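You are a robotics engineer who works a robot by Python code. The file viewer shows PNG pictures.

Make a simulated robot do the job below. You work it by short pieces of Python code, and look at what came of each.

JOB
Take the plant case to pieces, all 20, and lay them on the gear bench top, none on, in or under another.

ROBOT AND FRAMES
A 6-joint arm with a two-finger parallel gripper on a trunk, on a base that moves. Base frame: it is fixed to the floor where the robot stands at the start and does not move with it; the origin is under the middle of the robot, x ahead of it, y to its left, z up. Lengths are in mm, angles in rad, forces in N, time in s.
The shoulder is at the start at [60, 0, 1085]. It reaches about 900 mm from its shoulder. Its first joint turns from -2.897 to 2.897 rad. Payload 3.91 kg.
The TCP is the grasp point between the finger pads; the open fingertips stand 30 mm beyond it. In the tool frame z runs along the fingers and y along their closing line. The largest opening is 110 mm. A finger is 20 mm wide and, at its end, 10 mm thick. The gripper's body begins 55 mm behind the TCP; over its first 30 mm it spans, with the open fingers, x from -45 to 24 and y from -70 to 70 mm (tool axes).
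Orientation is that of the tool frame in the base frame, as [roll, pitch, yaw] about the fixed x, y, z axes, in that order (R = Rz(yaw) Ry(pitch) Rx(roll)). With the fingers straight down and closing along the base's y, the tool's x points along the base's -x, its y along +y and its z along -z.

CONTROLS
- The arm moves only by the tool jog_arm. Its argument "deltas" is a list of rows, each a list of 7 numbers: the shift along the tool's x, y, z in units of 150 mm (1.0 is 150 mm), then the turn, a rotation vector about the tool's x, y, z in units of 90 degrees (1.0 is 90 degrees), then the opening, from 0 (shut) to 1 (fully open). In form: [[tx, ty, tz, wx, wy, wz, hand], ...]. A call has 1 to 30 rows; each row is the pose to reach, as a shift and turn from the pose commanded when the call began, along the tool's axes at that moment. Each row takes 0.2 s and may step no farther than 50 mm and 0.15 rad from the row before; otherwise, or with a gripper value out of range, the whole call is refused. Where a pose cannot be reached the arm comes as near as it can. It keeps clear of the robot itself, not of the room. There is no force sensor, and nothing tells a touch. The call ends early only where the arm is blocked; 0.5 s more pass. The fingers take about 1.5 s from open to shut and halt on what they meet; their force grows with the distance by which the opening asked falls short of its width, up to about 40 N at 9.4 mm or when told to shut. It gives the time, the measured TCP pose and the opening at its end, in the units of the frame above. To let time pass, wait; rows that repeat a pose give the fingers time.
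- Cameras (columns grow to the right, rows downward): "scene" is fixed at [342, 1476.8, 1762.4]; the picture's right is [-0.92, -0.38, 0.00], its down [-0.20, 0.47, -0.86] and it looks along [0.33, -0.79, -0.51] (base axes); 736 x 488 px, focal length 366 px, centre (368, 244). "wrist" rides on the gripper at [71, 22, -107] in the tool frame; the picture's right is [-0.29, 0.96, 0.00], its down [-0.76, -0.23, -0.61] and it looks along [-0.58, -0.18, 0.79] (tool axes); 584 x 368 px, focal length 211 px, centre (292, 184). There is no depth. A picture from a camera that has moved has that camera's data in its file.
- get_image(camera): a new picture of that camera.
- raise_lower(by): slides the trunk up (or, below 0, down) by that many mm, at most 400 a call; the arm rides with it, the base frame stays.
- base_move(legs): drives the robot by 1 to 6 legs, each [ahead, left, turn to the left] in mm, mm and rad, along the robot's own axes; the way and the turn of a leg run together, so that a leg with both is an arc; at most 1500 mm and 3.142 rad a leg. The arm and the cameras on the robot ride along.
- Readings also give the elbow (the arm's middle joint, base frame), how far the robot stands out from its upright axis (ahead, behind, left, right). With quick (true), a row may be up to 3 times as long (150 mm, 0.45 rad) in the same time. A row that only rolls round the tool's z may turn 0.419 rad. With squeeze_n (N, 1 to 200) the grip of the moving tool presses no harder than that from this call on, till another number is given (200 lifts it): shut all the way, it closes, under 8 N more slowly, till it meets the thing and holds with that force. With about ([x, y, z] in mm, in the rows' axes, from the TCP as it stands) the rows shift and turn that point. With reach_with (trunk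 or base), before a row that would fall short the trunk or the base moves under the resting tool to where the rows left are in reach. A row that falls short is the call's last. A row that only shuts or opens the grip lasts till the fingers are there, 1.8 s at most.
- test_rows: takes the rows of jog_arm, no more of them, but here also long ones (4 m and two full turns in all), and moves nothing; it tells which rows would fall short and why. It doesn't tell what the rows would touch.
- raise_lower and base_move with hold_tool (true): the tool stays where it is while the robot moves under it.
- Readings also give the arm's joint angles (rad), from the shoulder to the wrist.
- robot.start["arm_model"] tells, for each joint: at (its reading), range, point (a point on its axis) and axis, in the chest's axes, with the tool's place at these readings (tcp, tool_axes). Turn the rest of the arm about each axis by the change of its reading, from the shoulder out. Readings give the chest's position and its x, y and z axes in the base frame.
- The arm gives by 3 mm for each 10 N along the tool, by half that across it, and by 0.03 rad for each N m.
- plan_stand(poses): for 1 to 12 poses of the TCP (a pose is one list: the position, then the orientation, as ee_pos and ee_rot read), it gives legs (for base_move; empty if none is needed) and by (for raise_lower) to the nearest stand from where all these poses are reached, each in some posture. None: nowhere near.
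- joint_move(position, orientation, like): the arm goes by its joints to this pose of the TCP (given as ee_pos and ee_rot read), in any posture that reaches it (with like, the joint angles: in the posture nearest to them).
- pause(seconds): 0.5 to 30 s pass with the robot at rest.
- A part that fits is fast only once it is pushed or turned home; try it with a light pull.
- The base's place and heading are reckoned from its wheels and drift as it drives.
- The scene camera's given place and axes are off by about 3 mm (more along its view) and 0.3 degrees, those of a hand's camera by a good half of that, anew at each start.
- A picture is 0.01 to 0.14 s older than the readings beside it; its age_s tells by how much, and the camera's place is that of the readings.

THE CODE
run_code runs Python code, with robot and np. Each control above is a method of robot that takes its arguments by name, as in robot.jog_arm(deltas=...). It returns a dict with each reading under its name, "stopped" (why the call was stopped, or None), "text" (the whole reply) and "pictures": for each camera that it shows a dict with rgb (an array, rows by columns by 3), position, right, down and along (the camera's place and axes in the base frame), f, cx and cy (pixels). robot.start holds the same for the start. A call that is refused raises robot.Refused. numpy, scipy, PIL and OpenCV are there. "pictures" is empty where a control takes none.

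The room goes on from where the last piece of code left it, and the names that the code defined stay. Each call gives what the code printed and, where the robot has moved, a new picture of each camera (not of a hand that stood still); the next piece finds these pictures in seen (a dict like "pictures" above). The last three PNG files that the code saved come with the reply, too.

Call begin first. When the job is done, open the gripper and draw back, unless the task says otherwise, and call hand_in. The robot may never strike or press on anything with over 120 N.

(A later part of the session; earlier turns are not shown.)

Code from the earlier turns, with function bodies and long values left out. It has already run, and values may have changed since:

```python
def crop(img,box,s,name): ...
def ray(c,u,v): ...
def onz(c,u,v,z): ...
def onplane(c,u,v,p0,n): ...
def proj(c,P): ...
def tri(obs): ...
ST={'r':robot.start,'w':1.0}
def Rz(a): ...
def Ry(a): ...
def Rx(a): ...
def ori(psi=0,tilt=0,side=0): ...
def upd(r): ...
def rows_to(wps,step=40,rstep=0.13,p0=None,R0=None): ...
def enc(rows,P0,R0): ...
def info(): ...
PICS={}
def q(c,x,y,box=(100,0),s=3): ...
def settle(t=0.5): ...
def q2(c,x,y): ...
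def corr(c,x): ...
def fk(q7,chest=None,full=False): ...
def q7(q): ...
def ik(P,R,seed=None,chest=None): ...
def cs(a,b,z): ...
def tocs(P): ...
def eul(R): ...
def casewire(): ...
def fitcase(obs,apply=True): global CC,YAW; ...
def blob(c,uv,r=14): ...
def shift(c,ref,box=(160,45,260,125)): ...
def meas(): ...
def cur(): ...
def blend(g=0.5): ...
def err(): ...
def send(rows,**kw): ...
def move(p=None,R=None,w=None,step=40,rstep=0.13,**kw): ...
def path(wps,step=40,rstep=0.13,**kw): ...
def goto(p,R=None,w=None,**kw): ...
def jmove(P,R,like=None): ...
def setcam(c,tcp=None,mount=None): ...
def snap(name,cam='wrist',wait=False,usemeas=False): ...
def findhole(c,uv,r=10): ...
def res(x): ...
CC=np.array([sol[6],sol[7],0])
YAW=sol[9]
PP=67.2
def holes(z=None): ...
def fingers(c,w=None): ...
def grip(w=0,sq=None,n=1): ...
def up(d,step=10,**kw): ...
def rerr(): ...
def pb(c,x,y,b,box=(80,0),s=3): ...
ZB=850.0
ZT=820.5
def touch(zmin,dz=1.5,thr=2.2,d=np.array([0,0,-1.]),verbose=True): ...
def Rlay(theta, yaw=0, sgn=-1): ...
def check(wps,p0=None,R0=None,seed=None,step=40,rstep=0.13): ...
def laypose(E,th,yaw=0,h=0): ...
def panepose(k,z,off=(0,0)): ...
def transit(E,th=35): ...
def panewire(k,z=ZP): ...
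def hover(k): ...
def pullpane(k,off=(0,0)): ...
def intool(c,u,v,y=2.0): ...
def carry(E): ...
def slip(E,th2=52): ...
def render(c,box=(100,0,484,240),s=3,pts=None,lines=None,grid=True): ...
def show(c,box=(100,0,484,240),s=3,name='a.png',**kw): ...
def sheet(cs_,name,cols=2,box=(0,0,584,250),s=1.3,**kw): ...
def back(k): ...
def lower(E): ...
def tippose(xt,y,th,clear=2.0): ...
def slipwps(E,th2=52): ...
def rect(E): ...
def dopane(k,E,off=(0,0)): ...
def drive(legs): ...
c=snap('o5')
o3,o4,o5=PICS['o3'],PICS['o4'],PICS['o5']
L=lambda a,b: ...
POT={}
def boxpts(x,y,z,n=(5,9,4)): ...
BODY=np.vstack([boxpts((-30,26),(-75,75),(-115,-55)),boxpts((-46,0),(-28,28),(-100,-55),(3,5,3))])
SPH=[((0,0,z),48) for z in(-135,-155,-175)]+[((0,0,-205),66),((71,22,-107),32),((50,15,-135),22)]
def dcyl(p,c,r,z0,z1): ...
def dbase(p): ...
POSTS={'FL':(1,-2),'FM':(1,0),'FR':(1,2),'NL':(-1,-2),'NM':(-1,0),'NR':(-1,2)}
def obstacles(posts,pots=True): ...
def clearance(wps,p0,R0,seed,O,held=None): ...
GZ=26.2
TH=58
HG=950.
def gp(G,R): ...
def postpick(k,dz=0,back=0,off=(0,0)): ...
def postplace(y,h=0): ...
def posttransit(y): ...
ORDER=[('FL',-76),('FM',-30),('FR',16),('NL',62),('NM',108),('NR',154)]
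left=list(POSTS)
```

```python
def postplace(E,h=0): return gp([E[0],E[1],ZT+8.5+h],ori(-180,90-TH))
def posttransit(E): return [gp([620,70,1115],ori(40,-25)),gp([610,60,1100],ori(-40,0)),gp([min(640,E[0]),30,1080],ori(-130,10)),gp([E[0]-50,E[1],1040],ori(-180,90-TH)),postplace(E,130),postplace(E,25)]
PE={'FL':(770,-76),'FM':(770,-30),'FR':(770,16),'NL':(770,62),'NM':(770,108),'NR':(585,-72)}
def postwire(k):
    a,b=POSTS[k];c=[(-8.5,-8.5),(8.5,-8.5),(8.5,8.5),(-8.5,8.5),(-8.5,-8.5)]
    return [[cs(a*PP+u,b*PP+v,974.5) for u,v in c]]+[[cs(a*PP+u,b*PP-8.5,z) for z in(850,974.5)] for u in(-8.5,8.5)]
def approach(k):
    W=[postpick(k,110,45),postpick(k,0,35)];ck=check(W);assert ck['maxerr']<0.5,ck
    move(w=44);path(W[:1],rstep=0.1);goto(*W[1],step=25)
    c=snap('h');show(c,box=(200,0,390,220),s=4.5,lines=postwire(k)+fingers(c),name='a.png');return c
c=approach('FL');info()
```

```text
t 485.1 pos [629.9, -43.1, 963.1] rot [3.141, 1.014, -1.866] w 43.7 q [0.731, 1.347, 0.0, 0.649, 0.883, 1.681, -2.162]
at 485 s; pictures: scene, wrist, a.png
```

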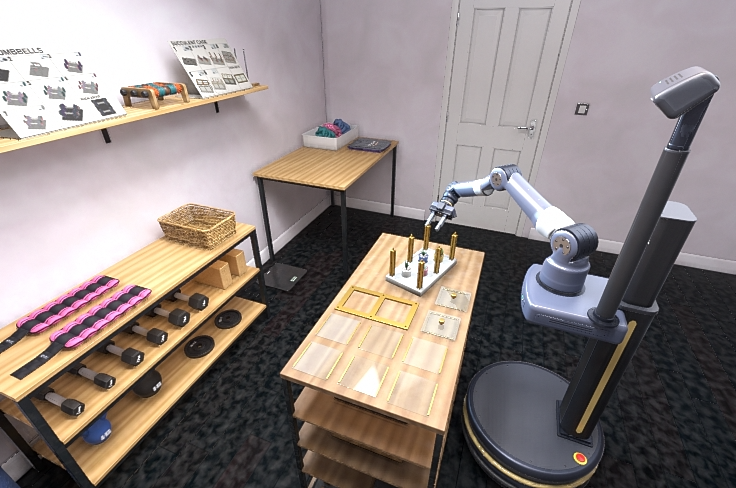

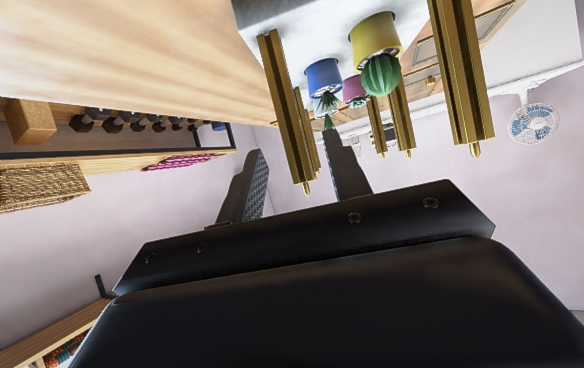

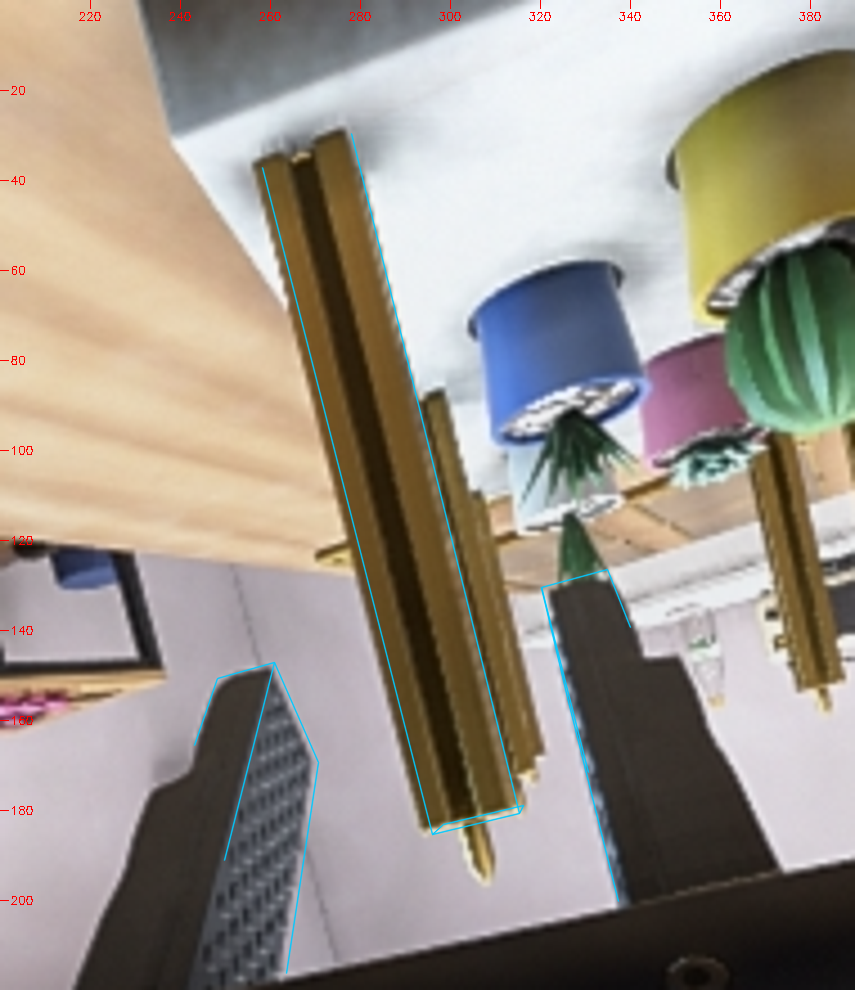

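```python
def grippost(k,off=(0,0)):
    move(*postpick(k,0,0,off),step=10);settle();print('in',rerr())
    wd=grip(0,40);print('grip',wd,rerr());assert 13<wd<19
grippost('FL',(1.4,0));snap('g0')
for i in range(4):
    up(2,2);settle();print(round(cur()[0][2],1),rerr(),ST['r']['width'])
snap('g1');sheet([PICS['g0'],PICS['g1']],'a.png',box=(210,0,370,220),s=4,lines=postwire('FL'))
```

```text
in ([-2.3, -0.3, 0.7], [0.04, 0.01, 0.03])
grip 17.4 ([-1.1, 0.3, 0.1], [0.02, 0.11, -0.06])
965.9 ([-1.0, 0.4, -1.9], [0.02, 0.11, -0.06]) 17.4
967.9 ([-1.5, 1.0, 0.5], [0.03, 0.17, 0.04]) 17.4
969.9 ([-0.7, 0.8, 1.7], [-0.02, 0.18, 0.1]) 17.4
971.9 ([-1.0, 0.1, 0.1], [-0.05, 0.1, -0.05]) 17.4
at 492 s; pictures: scene, wrist, a.png
```

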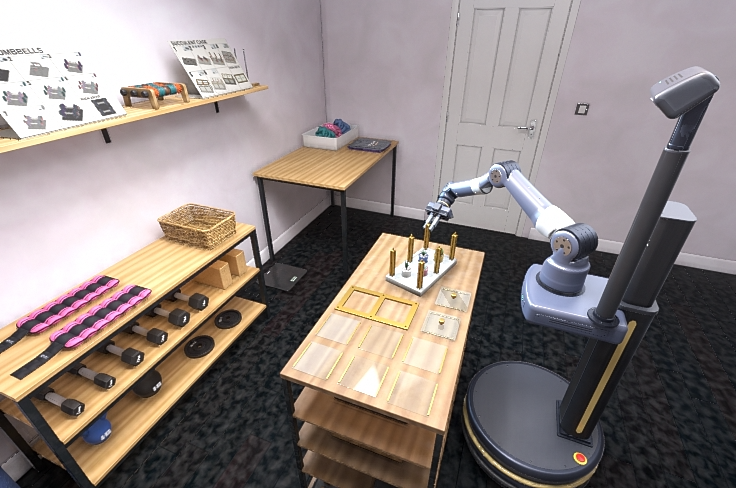

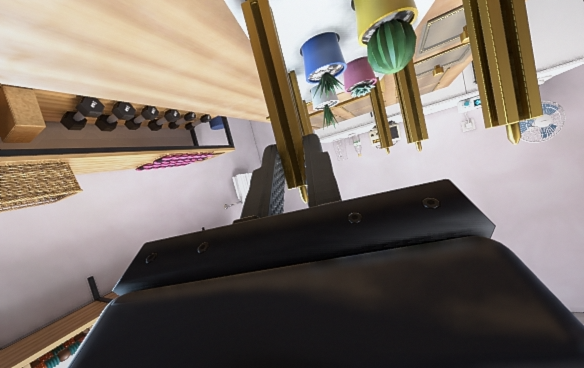

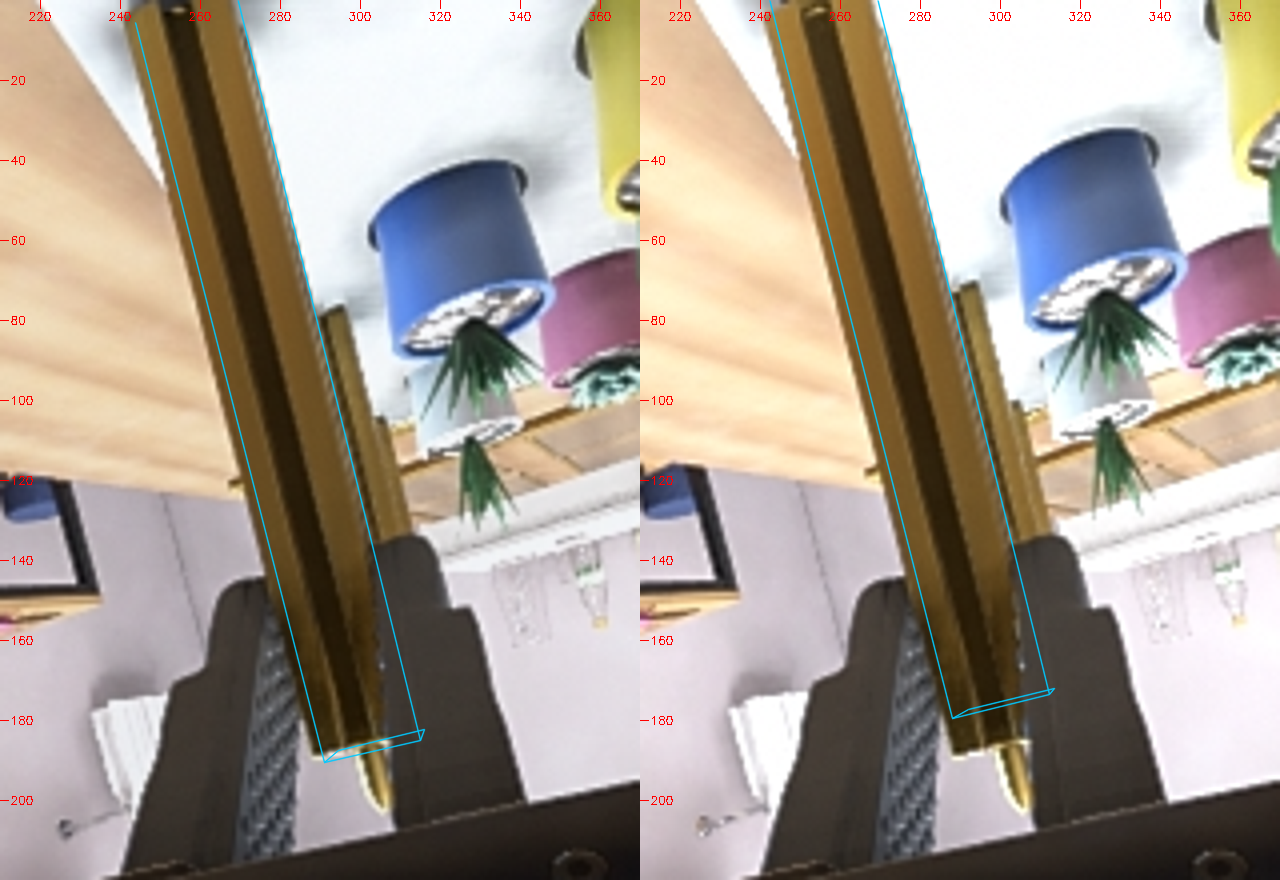

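```python
def liftpost(k):
    up(22,4);settle();print('lift',rerr());up(135,20);settle()
def carrypost(k):
    E=PE[k];W=posttransit(E);ck=check(W);assert ck['maxerr']<0.5,ck
    path(W[:-1],step=30,rstep=0.1);goto(*W[-1],step=20);print('pre',rerr(),ST['r']['width'])
liftpost('FL');s=snap('s',cam='scene');show(s,box=(390,150,490,270),s=7,name='b.png',grid=False)
carrypost('FL');info();c=snap('pp');show(c,name='a.png',box=(100,0,484,240))
s=snap('s',cam='scene');show(s,box=(360,180,480,290),s=7,name='c.png',grid=False)
```

```text
lift ([-0.6, -0.6, 1.3], [0.14, 0.13, 0.04])
pre ([0.6, -0.5, 0.4], [-0.18, 0.06, -0.15]) 17.4
t 512.2 pos [757.0, -76.8, 876.9] rot [3.136, -0.557, -0.001] w 17.4 q [0.494, 1.323, 0.0, 0.777, 0.463, 0.586, 2.318]
at 512 s; pictures: scene, wrist, b.png, a.png, c.png
```

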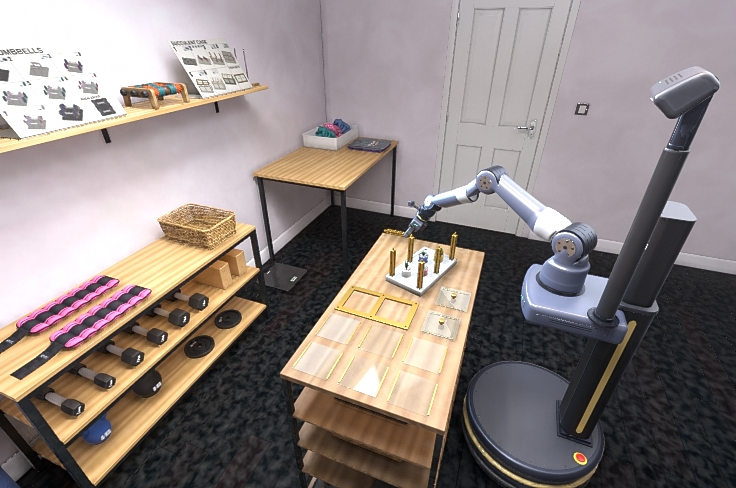

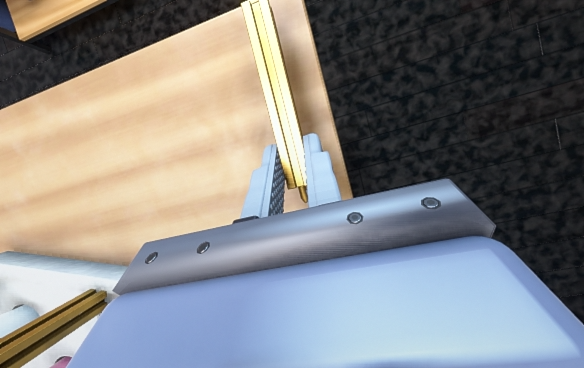

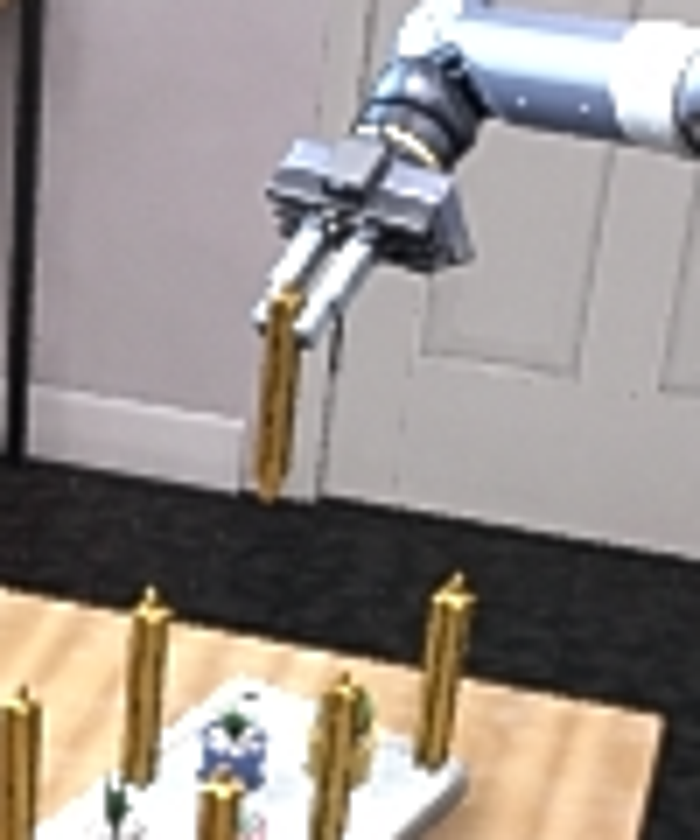

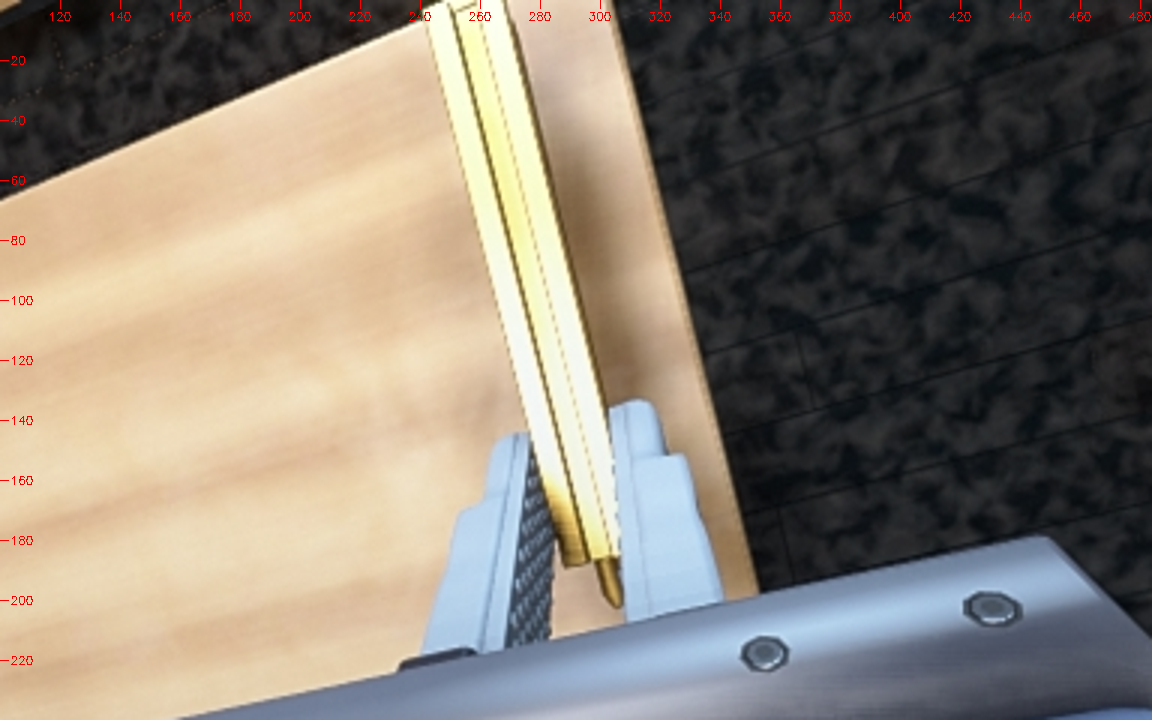

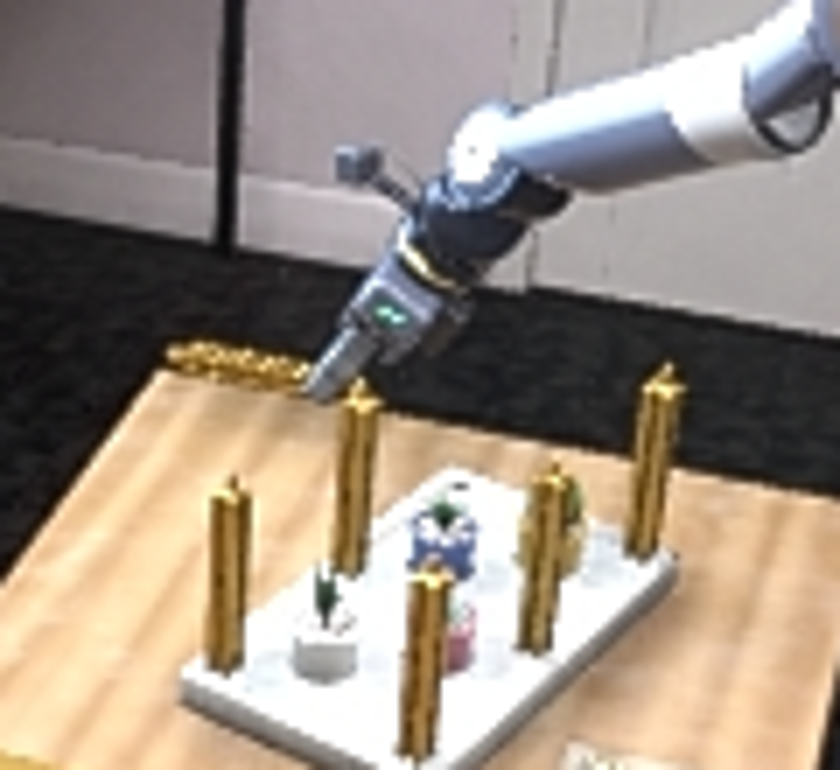

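```python
for k in PE:
    if PE[k][0]==770: PE[k]=(762,PE[k][1])
def setpost(k):
    E=PE[k];move(*postplace(E,4),step=6)
    z0=postplace(E,0)[0][2];zc=touch(z0-5);print('contact',round(zc-z0,1))
    P,R=cur();move([P[0],P[1],min(zc,z0+3)+0.2]);settle()
    P,R=cur();send([(P,R,w/110) for w in(20,24,28,32,32)]);settle()
    up(30,8);up(70,25);settle();c=snap('pq');show(c,name='b.png',box=(100,0,484,240))
setpost('FL')
```

```text
[(853.7, 1.4), (852.2, 0.4), (850.7, 0.7), (849.2, 2.3), (847.7, 3.8)]
contact 0.1
at 525 s; pictures: scene, wrist, b.png
```

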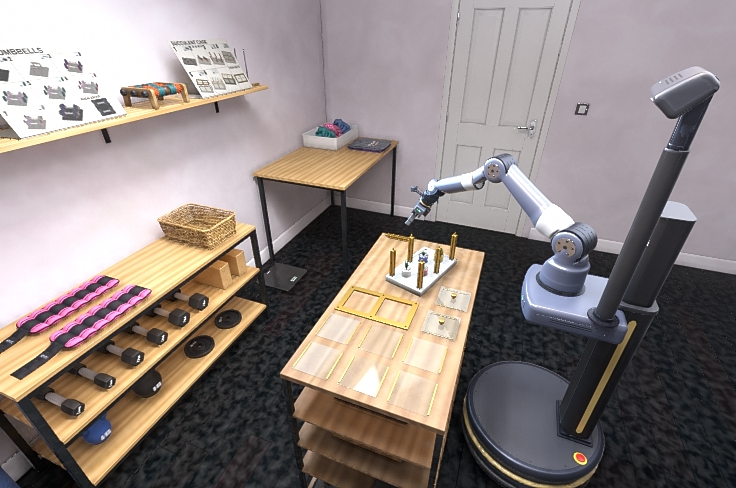

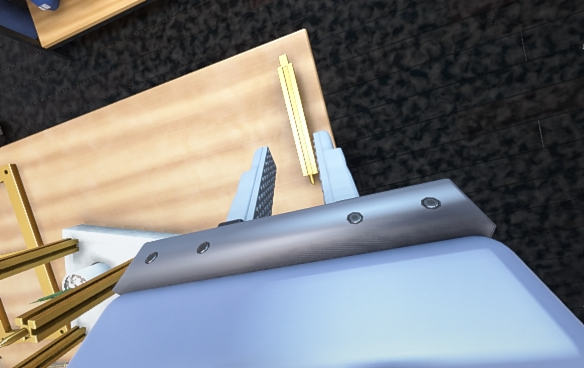

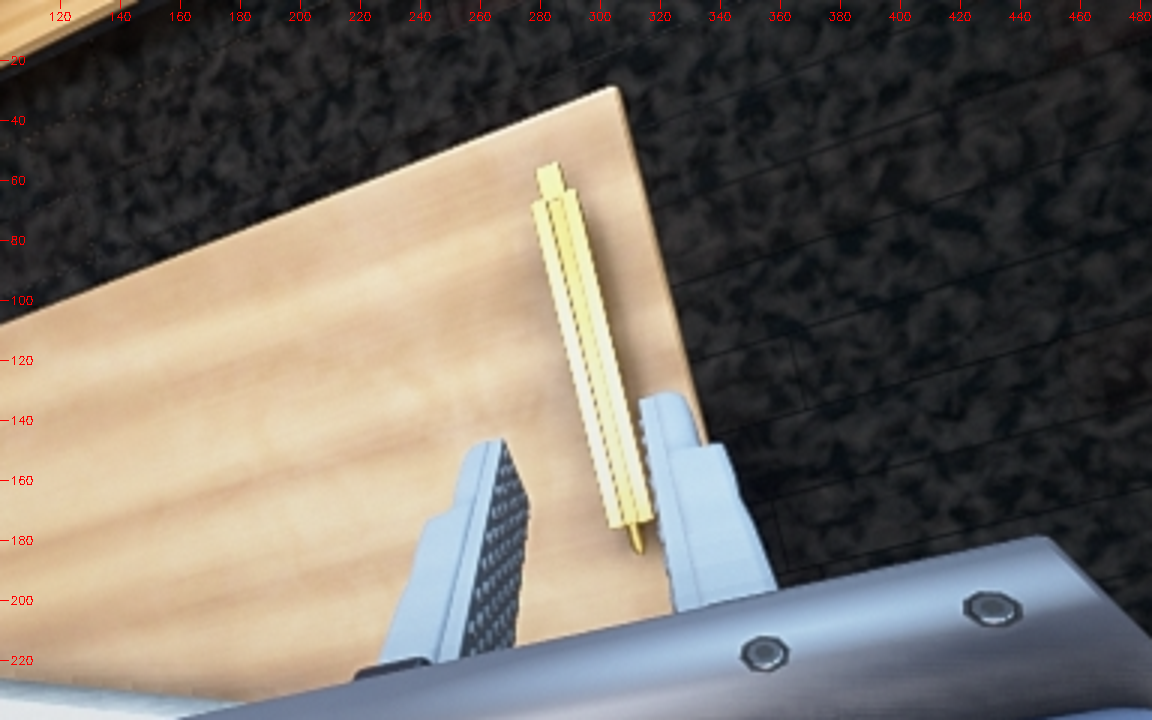

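```python
def ret(kprev,k):
    W=posttransit(PE[kprev])[:4][::-1];ck=check(W+[postpick(k,110,45)]);assert ck['maxerr']<0.5,ck
    path(W,step=40,rstep=0.13);return approach(k)
c=ret('FL','FM');info()
```

```text
t 539.4 pos [669.7, 84.2, 963.4] rot [-3.138, 1.011, -1.863] w 43.6 q [0.527, 1.223, 0.0, 0.92, 0.981, 1.447, -2.176]
at 539 s; pictures: scene, wrist, a.png
```

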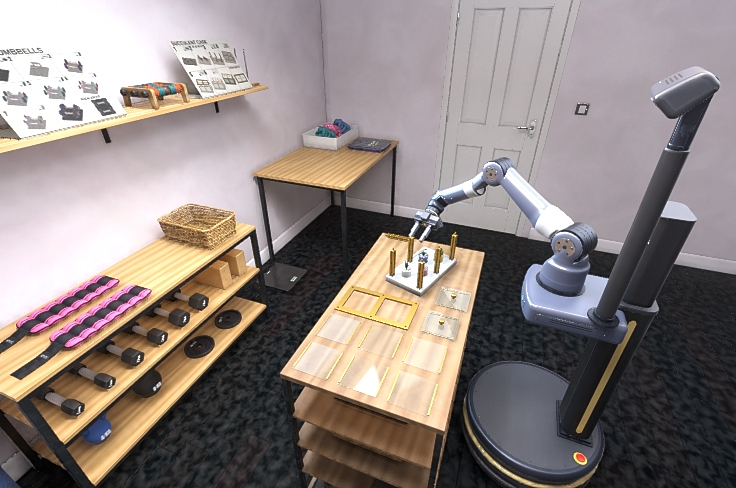

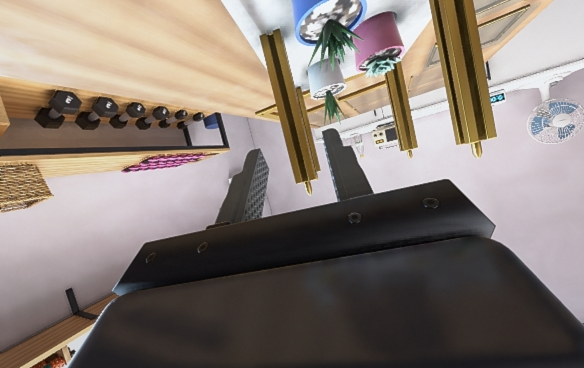

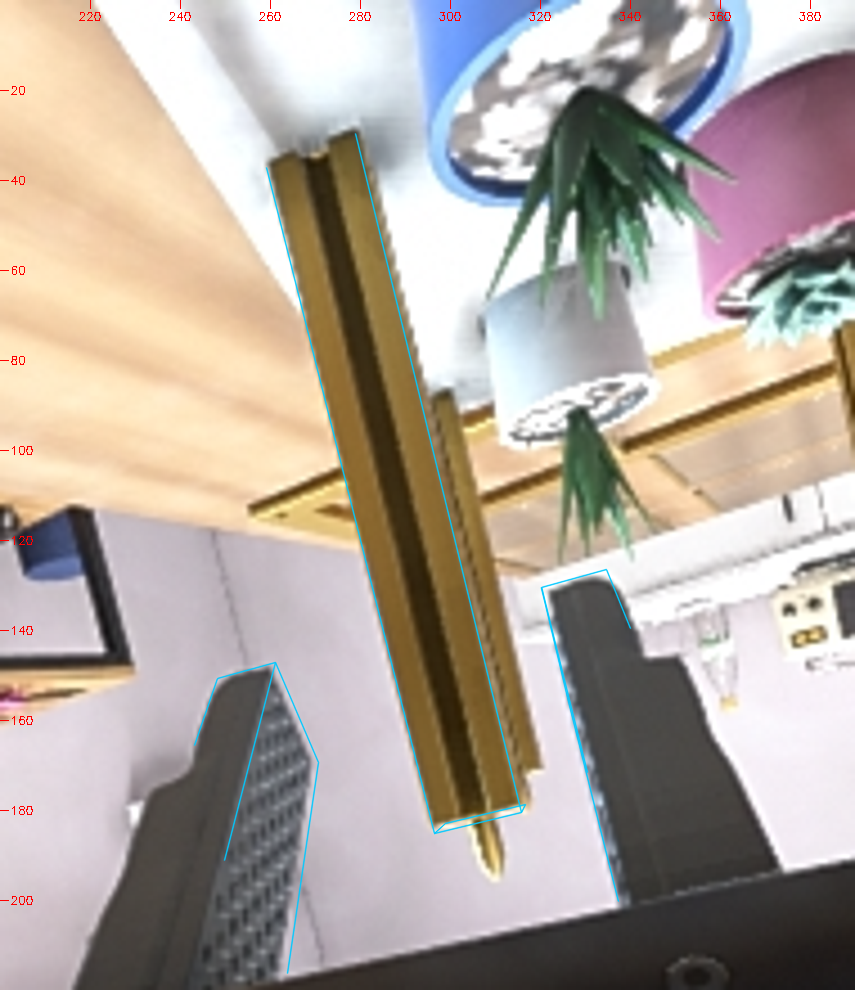

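```python
def dopost(k,off=(0,0)):
    grippost(k,off);snap('g0')
    for i in range(4):
        up(2,2);settle();print(round(cur()[0][2],1),rerr(),ST['r']['width']);assert err()[0][2]>-5.5
    liftpost(k);snap('g1')
    # the post must sit in the hand as it did at the grip
    a=PICS['g0']['rgb'][150:190,286:303].astype(float);b=PICS['g1']['rgb'][150:190,286:303].astype(float)
    assert 13<ST['r']['width']<19
    carrypost(k);snap('pp');setpost(k)
    sheet([PICS[n] for n in('g0','g1','pp','pq')],'b.png',box=(170,0,420,220),s=2.2)
dopost('FM');c=ret('FM','FR');info()
```

```text
in ([0.8, 1.5, 0.3], [-0.1, -0.08, -0.18])
grip 17.5 ([0.9, 1.8, 0.4], [-0.26, -0.0, -0.36])
965.9 ([0.9, 1.9, -1.6], [-0.26, -0.0, -0.36]) 17.5
967.9 ([0.3, 0.5, 0.9], [-0.08, 0.17, 0.05]) 17.5
969.9 ([0.4, 1.7, -0.1], [-0.08, 0.17, 0.05]) 17.5
971.9 ([0.9, 0.1, 0.6], [-0.08, 0.17, 0.05]) 17.5
lift ([-0.4, 0.9, 0.7], [-0.08, 0.17, 0.05])
pre ([0.4, 0.1, 1.1], [0.05, 0.06, 0.03]) 17.5
[(853.7, -1.4), (852.2, -0.3), (850.7, 0.6), (849.2, 2.0)]
contact 1.4
t 591.7 pos [708.2, 213.4, 964.2] rot [-3.141, 1.01, -1.864] w 43.8 q [0.3, 1.185, 0.0, 1.007, 1.096, 1.26, -2.121]
at 592 s; pictures: scene, wrist, b.png, a.png
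```

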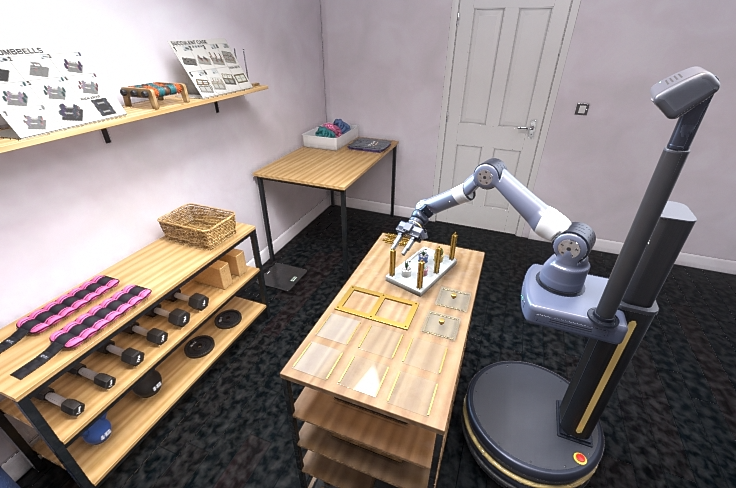

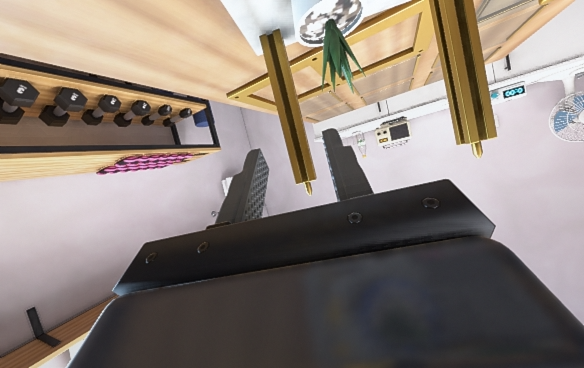

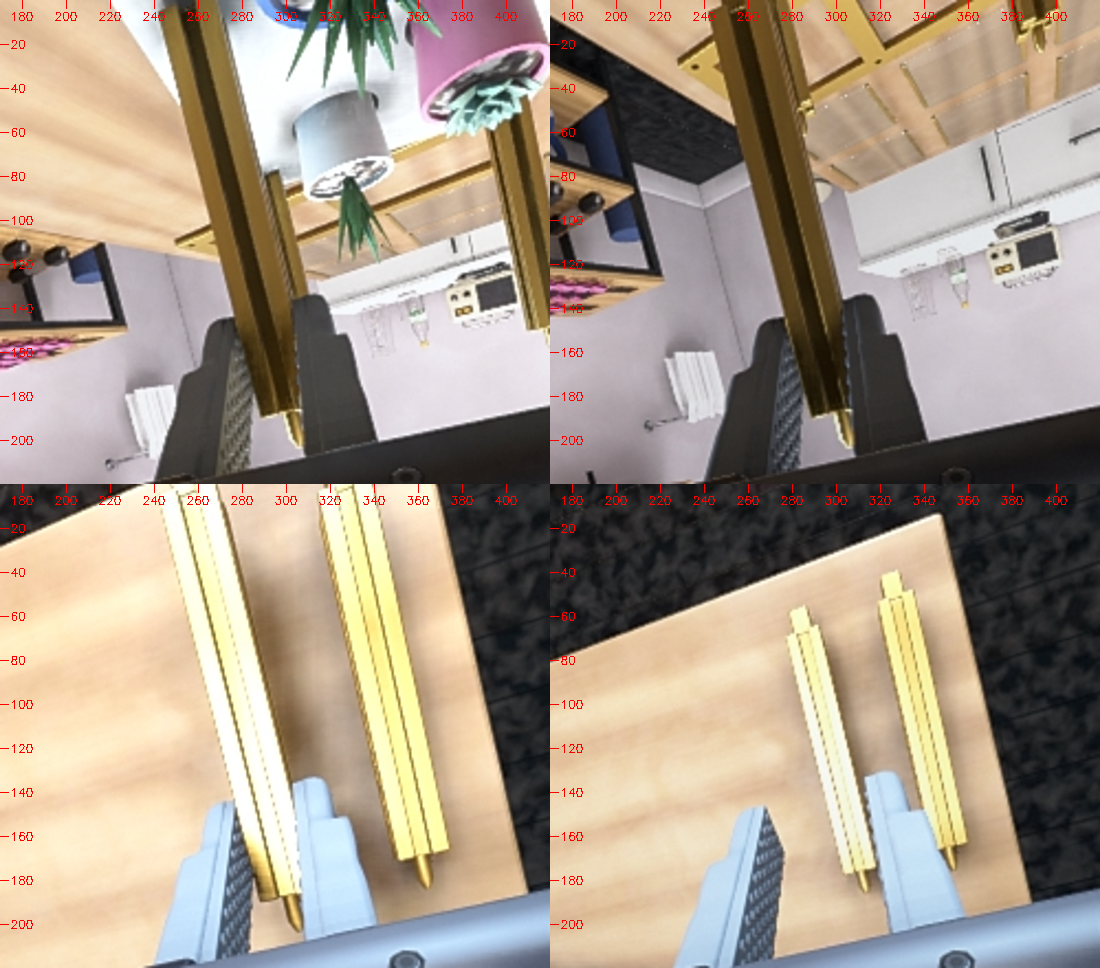

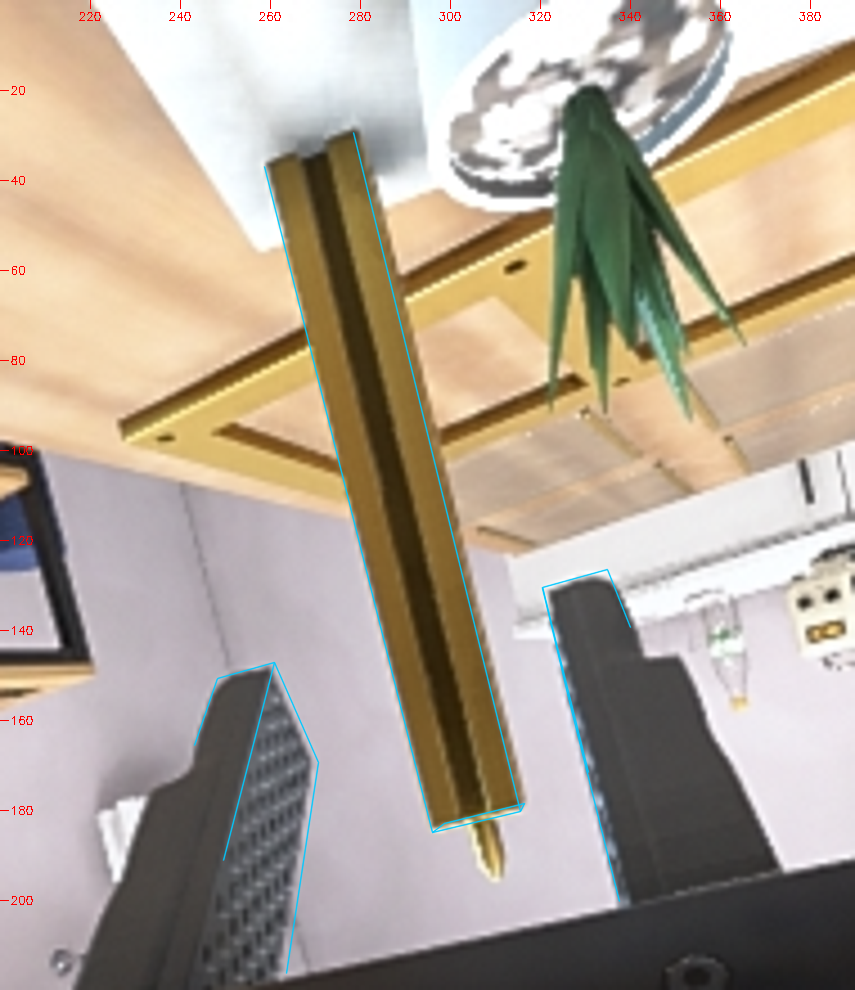

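```python
dopost('FR',(-0.3,0));c=ret('FR','NL');info()
```

```text
in ([-0.0, -0.6, 0.2], [-0.13, 0.02, 0.03])
grip 17.4 ([-0.3, -1.0, 0.4], [-0.06, -0.13, 0.23])
965.9 ([-0.4, -0.8, -1.6], [-0.07, -0.19, 0.08]) 17.4
967.9 ([-0.1, -0.5, -1.5], [-0.14, -0.01, 0.04]) 17.4
969.9 ([0.2, -0.7, -1.7], [0.01, -0.12, -0.06]) 17.4
971.9 ([0.2, -0.3, -0.5], [-0.1, -0.08, -0.06]) 17.4
lift ([1.0, -1.0, -0.4], [-0.06, -0.16, 0.13])
pre ([0.2, -0.1, -0.1], [0.21, 0.02, -0.06]) 17.4
[(853.7, 0.5), (852.2, 2.2), (850.7, 3.7)]
contact 3.2
t 642.9 pos [501.6, -4.7, 963.8] rot [3.141, 1.015, -1.868] w 43.9 q [0.84, 1.072, 0.0, 1.271, 0.813, 1.517, -2.482]
at 643 s; pictures: scene, wrist, b.png, a.png
```

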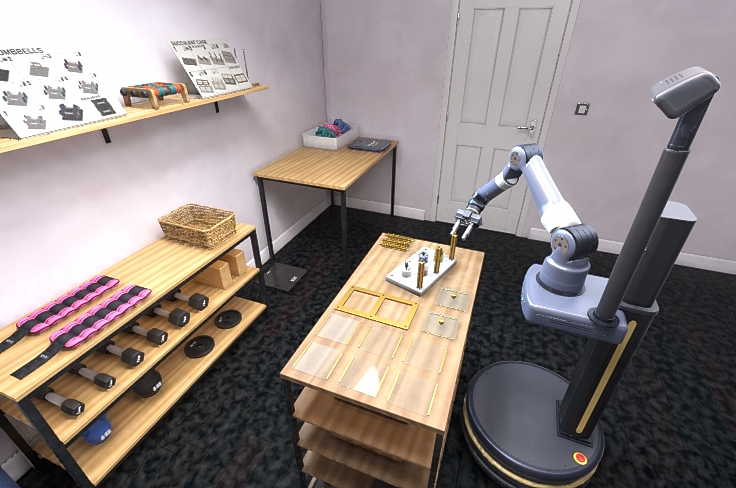

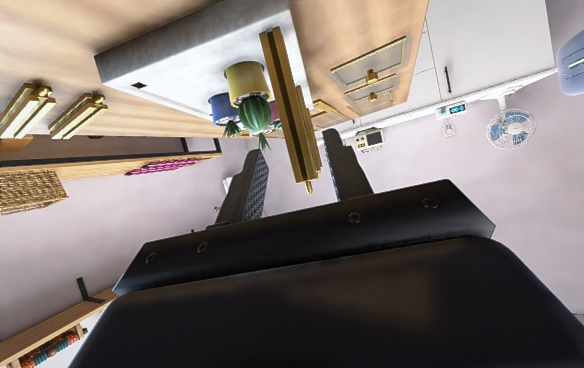

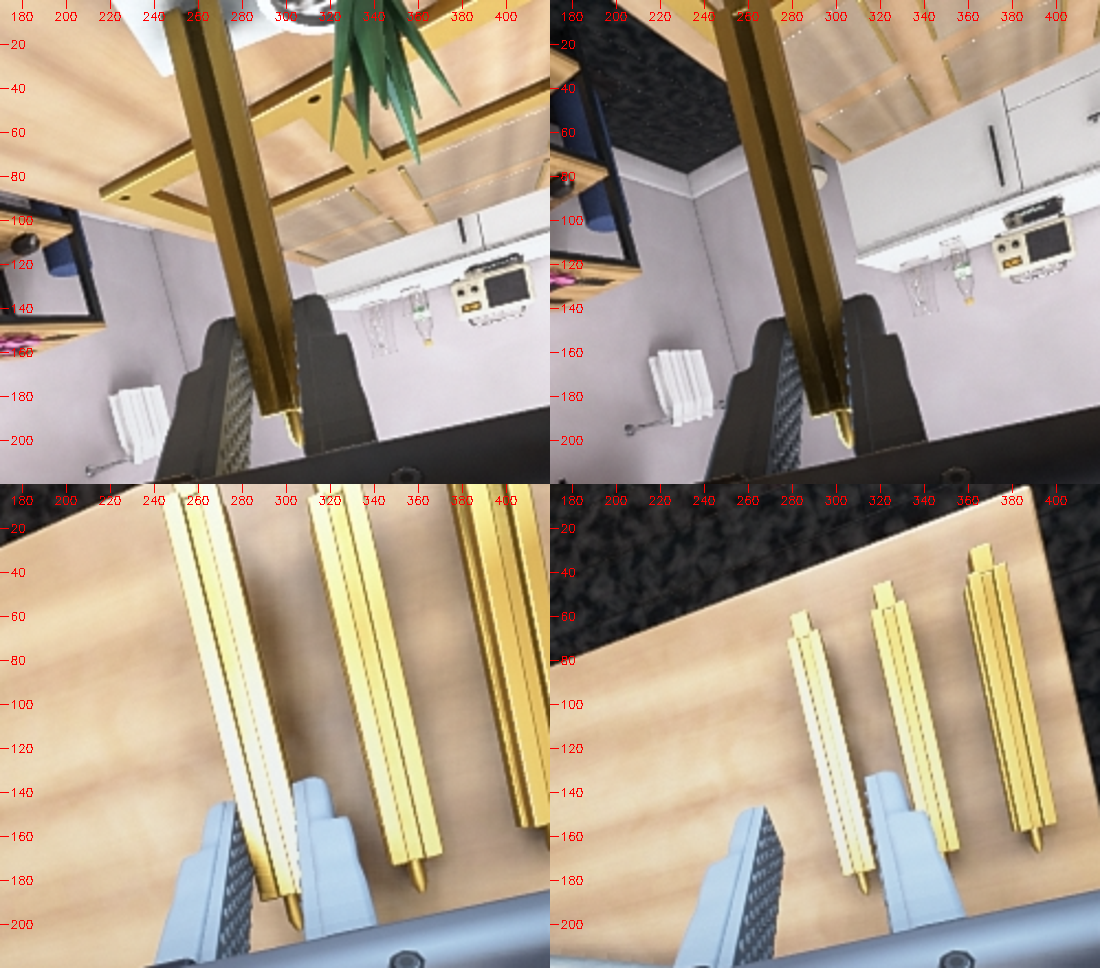

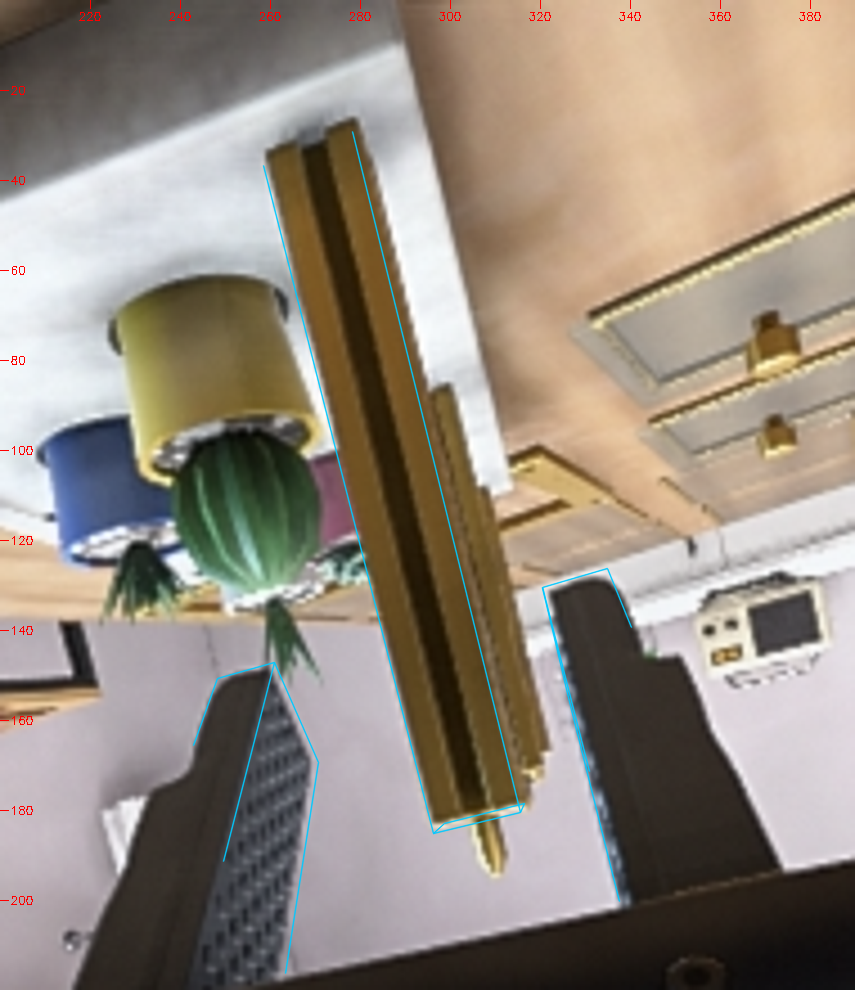

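```python
TOP={'yellow':913,'blue':899,'pink':890,'white':918}
def obstacles(posts,pots=None):
    O={'base':dbase,'table':lambda p:np.where(p[:,0]>370,p[:,2]-ZT,999)}
    for k in posts: O[k]=lambda p,c=cs(POSTS[k][0]*PP,POSTS[k][1]*PP,0):dcyl(p,c,12,850,990)
    for k in (POT if pots is None else pots): O[k]=lambda p,c=cs(POT[k][0],POT[k][1],0),t=TOP[k]:dcyl(p,c,24,850,t)
    return O
left=['NL','NM','NR'];ok=True
for k in list(left):
    left.remove(k);O=obstacles(left)
    P,R=postpick(k,70,35);sd,e=ik(P,R,[0.6,1.0,0,1.0,0.9,1.5,-2.3])
    W=[postpick(k,0,35),postpick(k),postpick(k,165)]+posttransit(PE[k])+[postplace(PE[k],-3)]
    cl=clearance(W,P,R,sd,O);print(k,check(W,P,R,sd),cl);ok&=cl[0][0]>5
if ok: dopost('NL',(-0.6,0));c=ret('NL','NM');info()
```

```text
NL {'maxerr': np.float64(0.0), 'maxstep': 0.17, 'margin': array([2.02, 0.81, 0.97, 2.01, 0.33, 0.38]), 'q6min': 0.31, 'end': array([0.28, 1.25, 0.  , 1.08, 0.5 , 0.31, 2.42])} [(12, 'blue'), (20, 'base'), (49, 'yellow')]
NM {'maxerr': np.float64(0.0), 'maxstep': 0.16, 'margin': array([2.27, 0.83, 0.97, 1.81, 0.56, 0.25]), 'q6min': 0.26, 'end': array([0.2 , 1.22, 0.  , 1.13, 0.43, 0.26, 2.55])} [(10, 'blue'), (20, 'base'), (34, 'white')]
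NR {'maxerr': np.float64(0.0), 'maxstep': 0.15, 'margin': array([2.11, 0.96, 1.03, 1.59, 0.64, 0.55]), 'q6min': 0.36, 'end': array([0.68, 1.09, 0.  , 1.48, 1.27, 0.36, 1.29])} [(39, 'base'), (39, 'yellow'), (50, 'table')]
in ([0.6, -0.8, -0.8], [0.18, 0.06, 0.52])
grip 17.3 ([0.5, -0.6, -1.1], [0.19, 0.09, 0.39])
965.9 ([0.6, -0.6, -3.0], [0.12, 0.05, 0.18]) 17.3
967.9 ([0.1, 0.1, 0.2], [0.18, 0.06, 0.4]) 17.4
969.9 ([0.1, 0.2, -1.8], [0.14, 0.13, 0.39]) 17.4
971.9 ([0.5, -0.6, 0.0], [0.27, 0.16, 0.54]) 17.4
lift ([-0.5, -2.0, 0.7], [0.13, 0.11, 0.39])
pre ([0.8, 0.6, -0.0], [-0.02, 0.09, -0.09]) 17.4
[(853.7, -0.0), (852.2, 0.8), (850.7, 0.9), (849.2, 1.8), (847.7, 2.6)]
contact -0.9
t 695.9 pos [541.1, 124.1, 964.6] rot [-3.141, 1.015, -1.862] w 43.9 q [0.593, 0.981, 0.0, 1.496, 0.997, 1.307, -2.487]
at 696 s; pictures: scene, wrist, b.png, a.png
```

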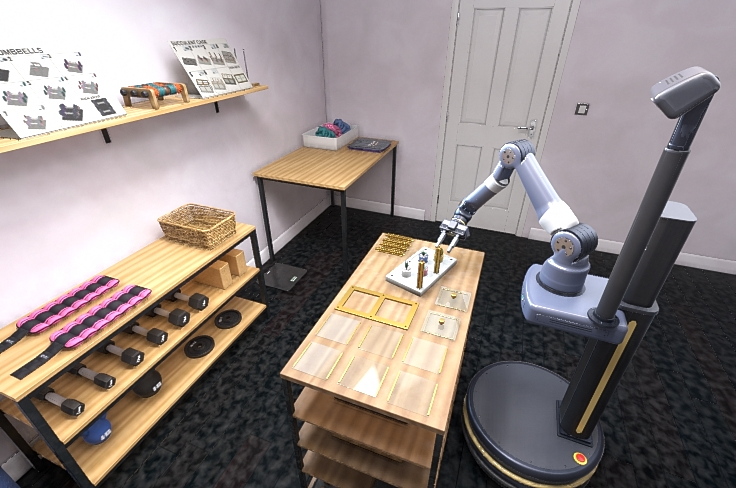

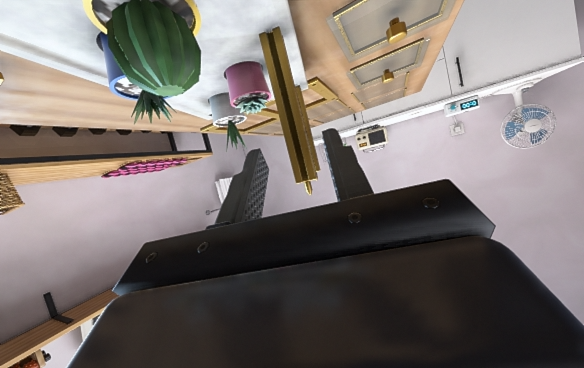

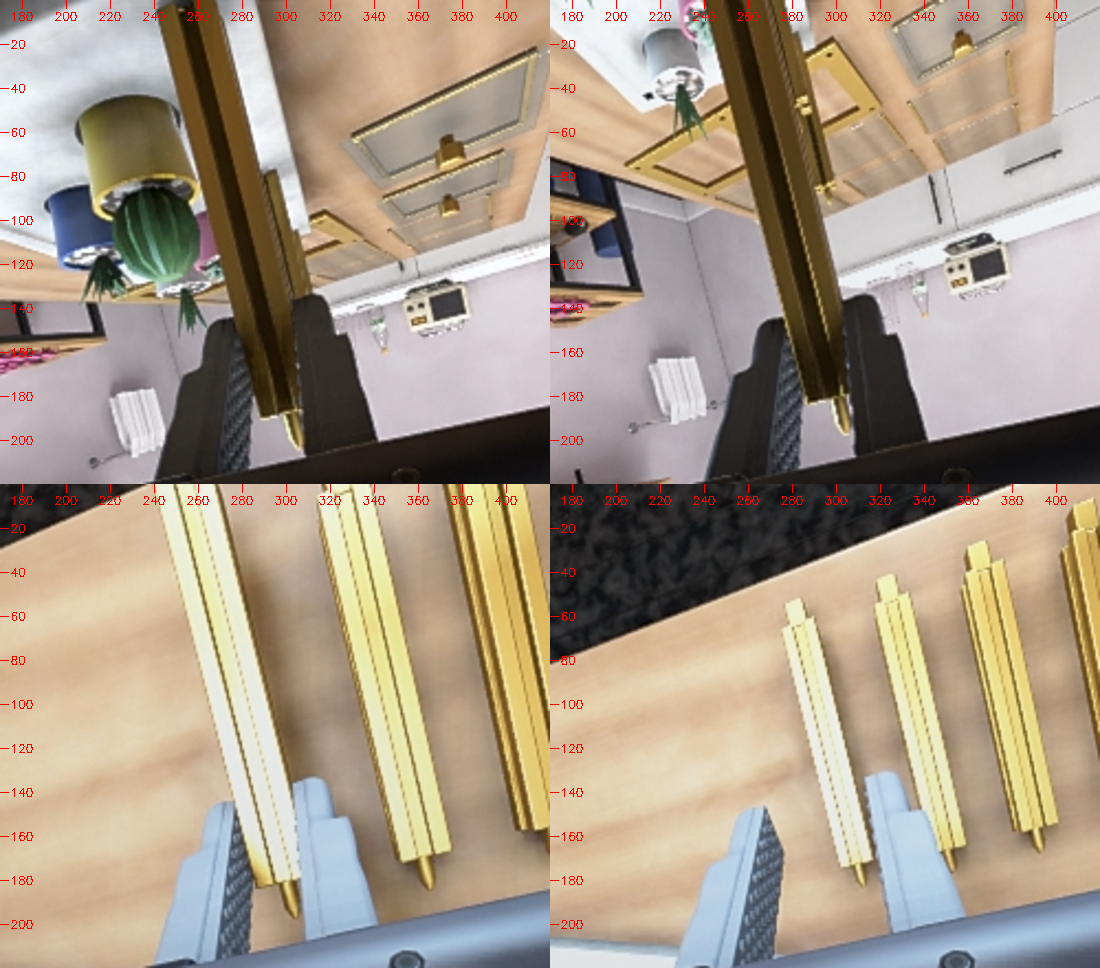

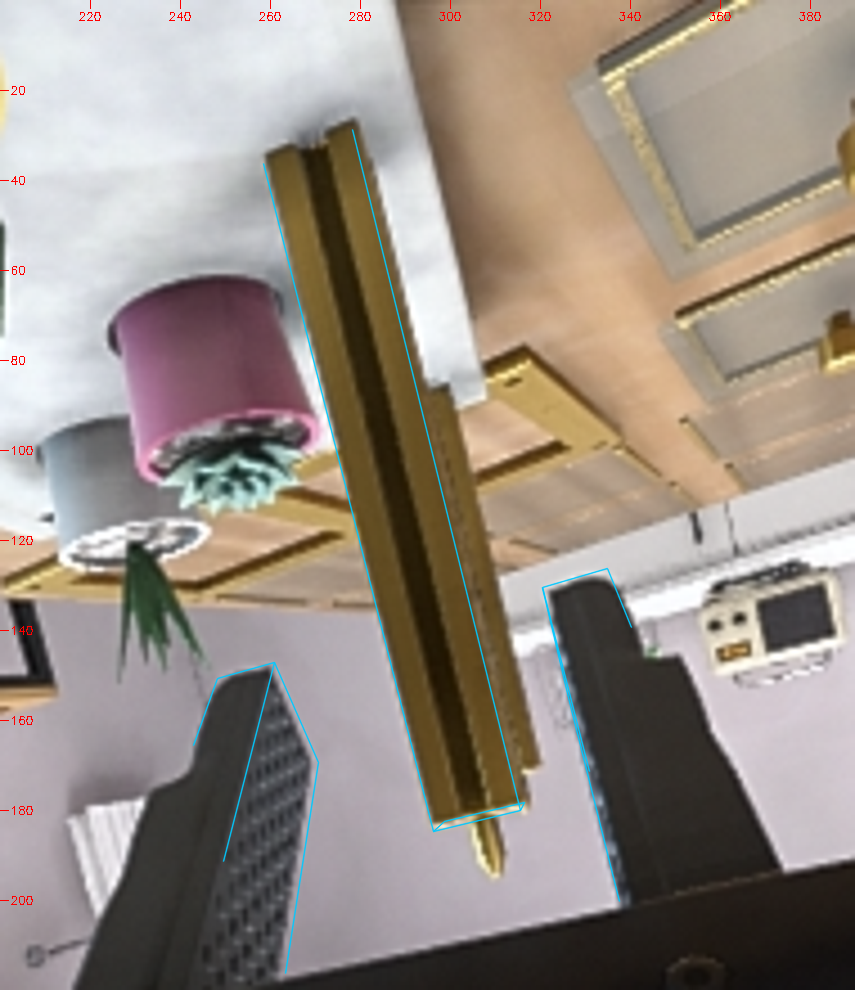

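```python
def pullpost(k,off=(0,0)):
    grippost(k,off);snap('g0')
    for i in range(4):
        up(2,2);settle();print(round(cur()[0][2],1),rerr(),ST['r']['width']);assert err()[0][2]>-5.5
    snap('g1');up(22,3);settle();print(rerr());snap('g2')
    sheet([PICS[n] for n in('g0','g1','g2')],'b.png',cols=3,box=(220,0,350,220),s=3.2)
pullpost('NM',(-0.3,0))
```

```text
in ([0.5, 1.3, 1.6], [0.14, -0.06, 0.14])
grip 17.2 ([0.7, 0.8, -1.1], [0.13, 0.08, 0.12])
965.9 ([0.7, 0.9, -3.1], [0.13, 0.08, 0.12]) 17.2
967.9 ([0.8, -1.0, -0.7], [0.22, 0.17, 0.2]) 17.2
969.9 ([1.9, 0.3, -0.6], [0.11, 0.4, 0.2]) 17.2
971.9 ([0.6, -0.2, -0.1], [0.01, 0.27, 0.24]) 17.2
([0.4, 0.7, 0.7], [0.06, 0.06, 0.13])
at 705 s; pictures: scene, wrist, b.png
```

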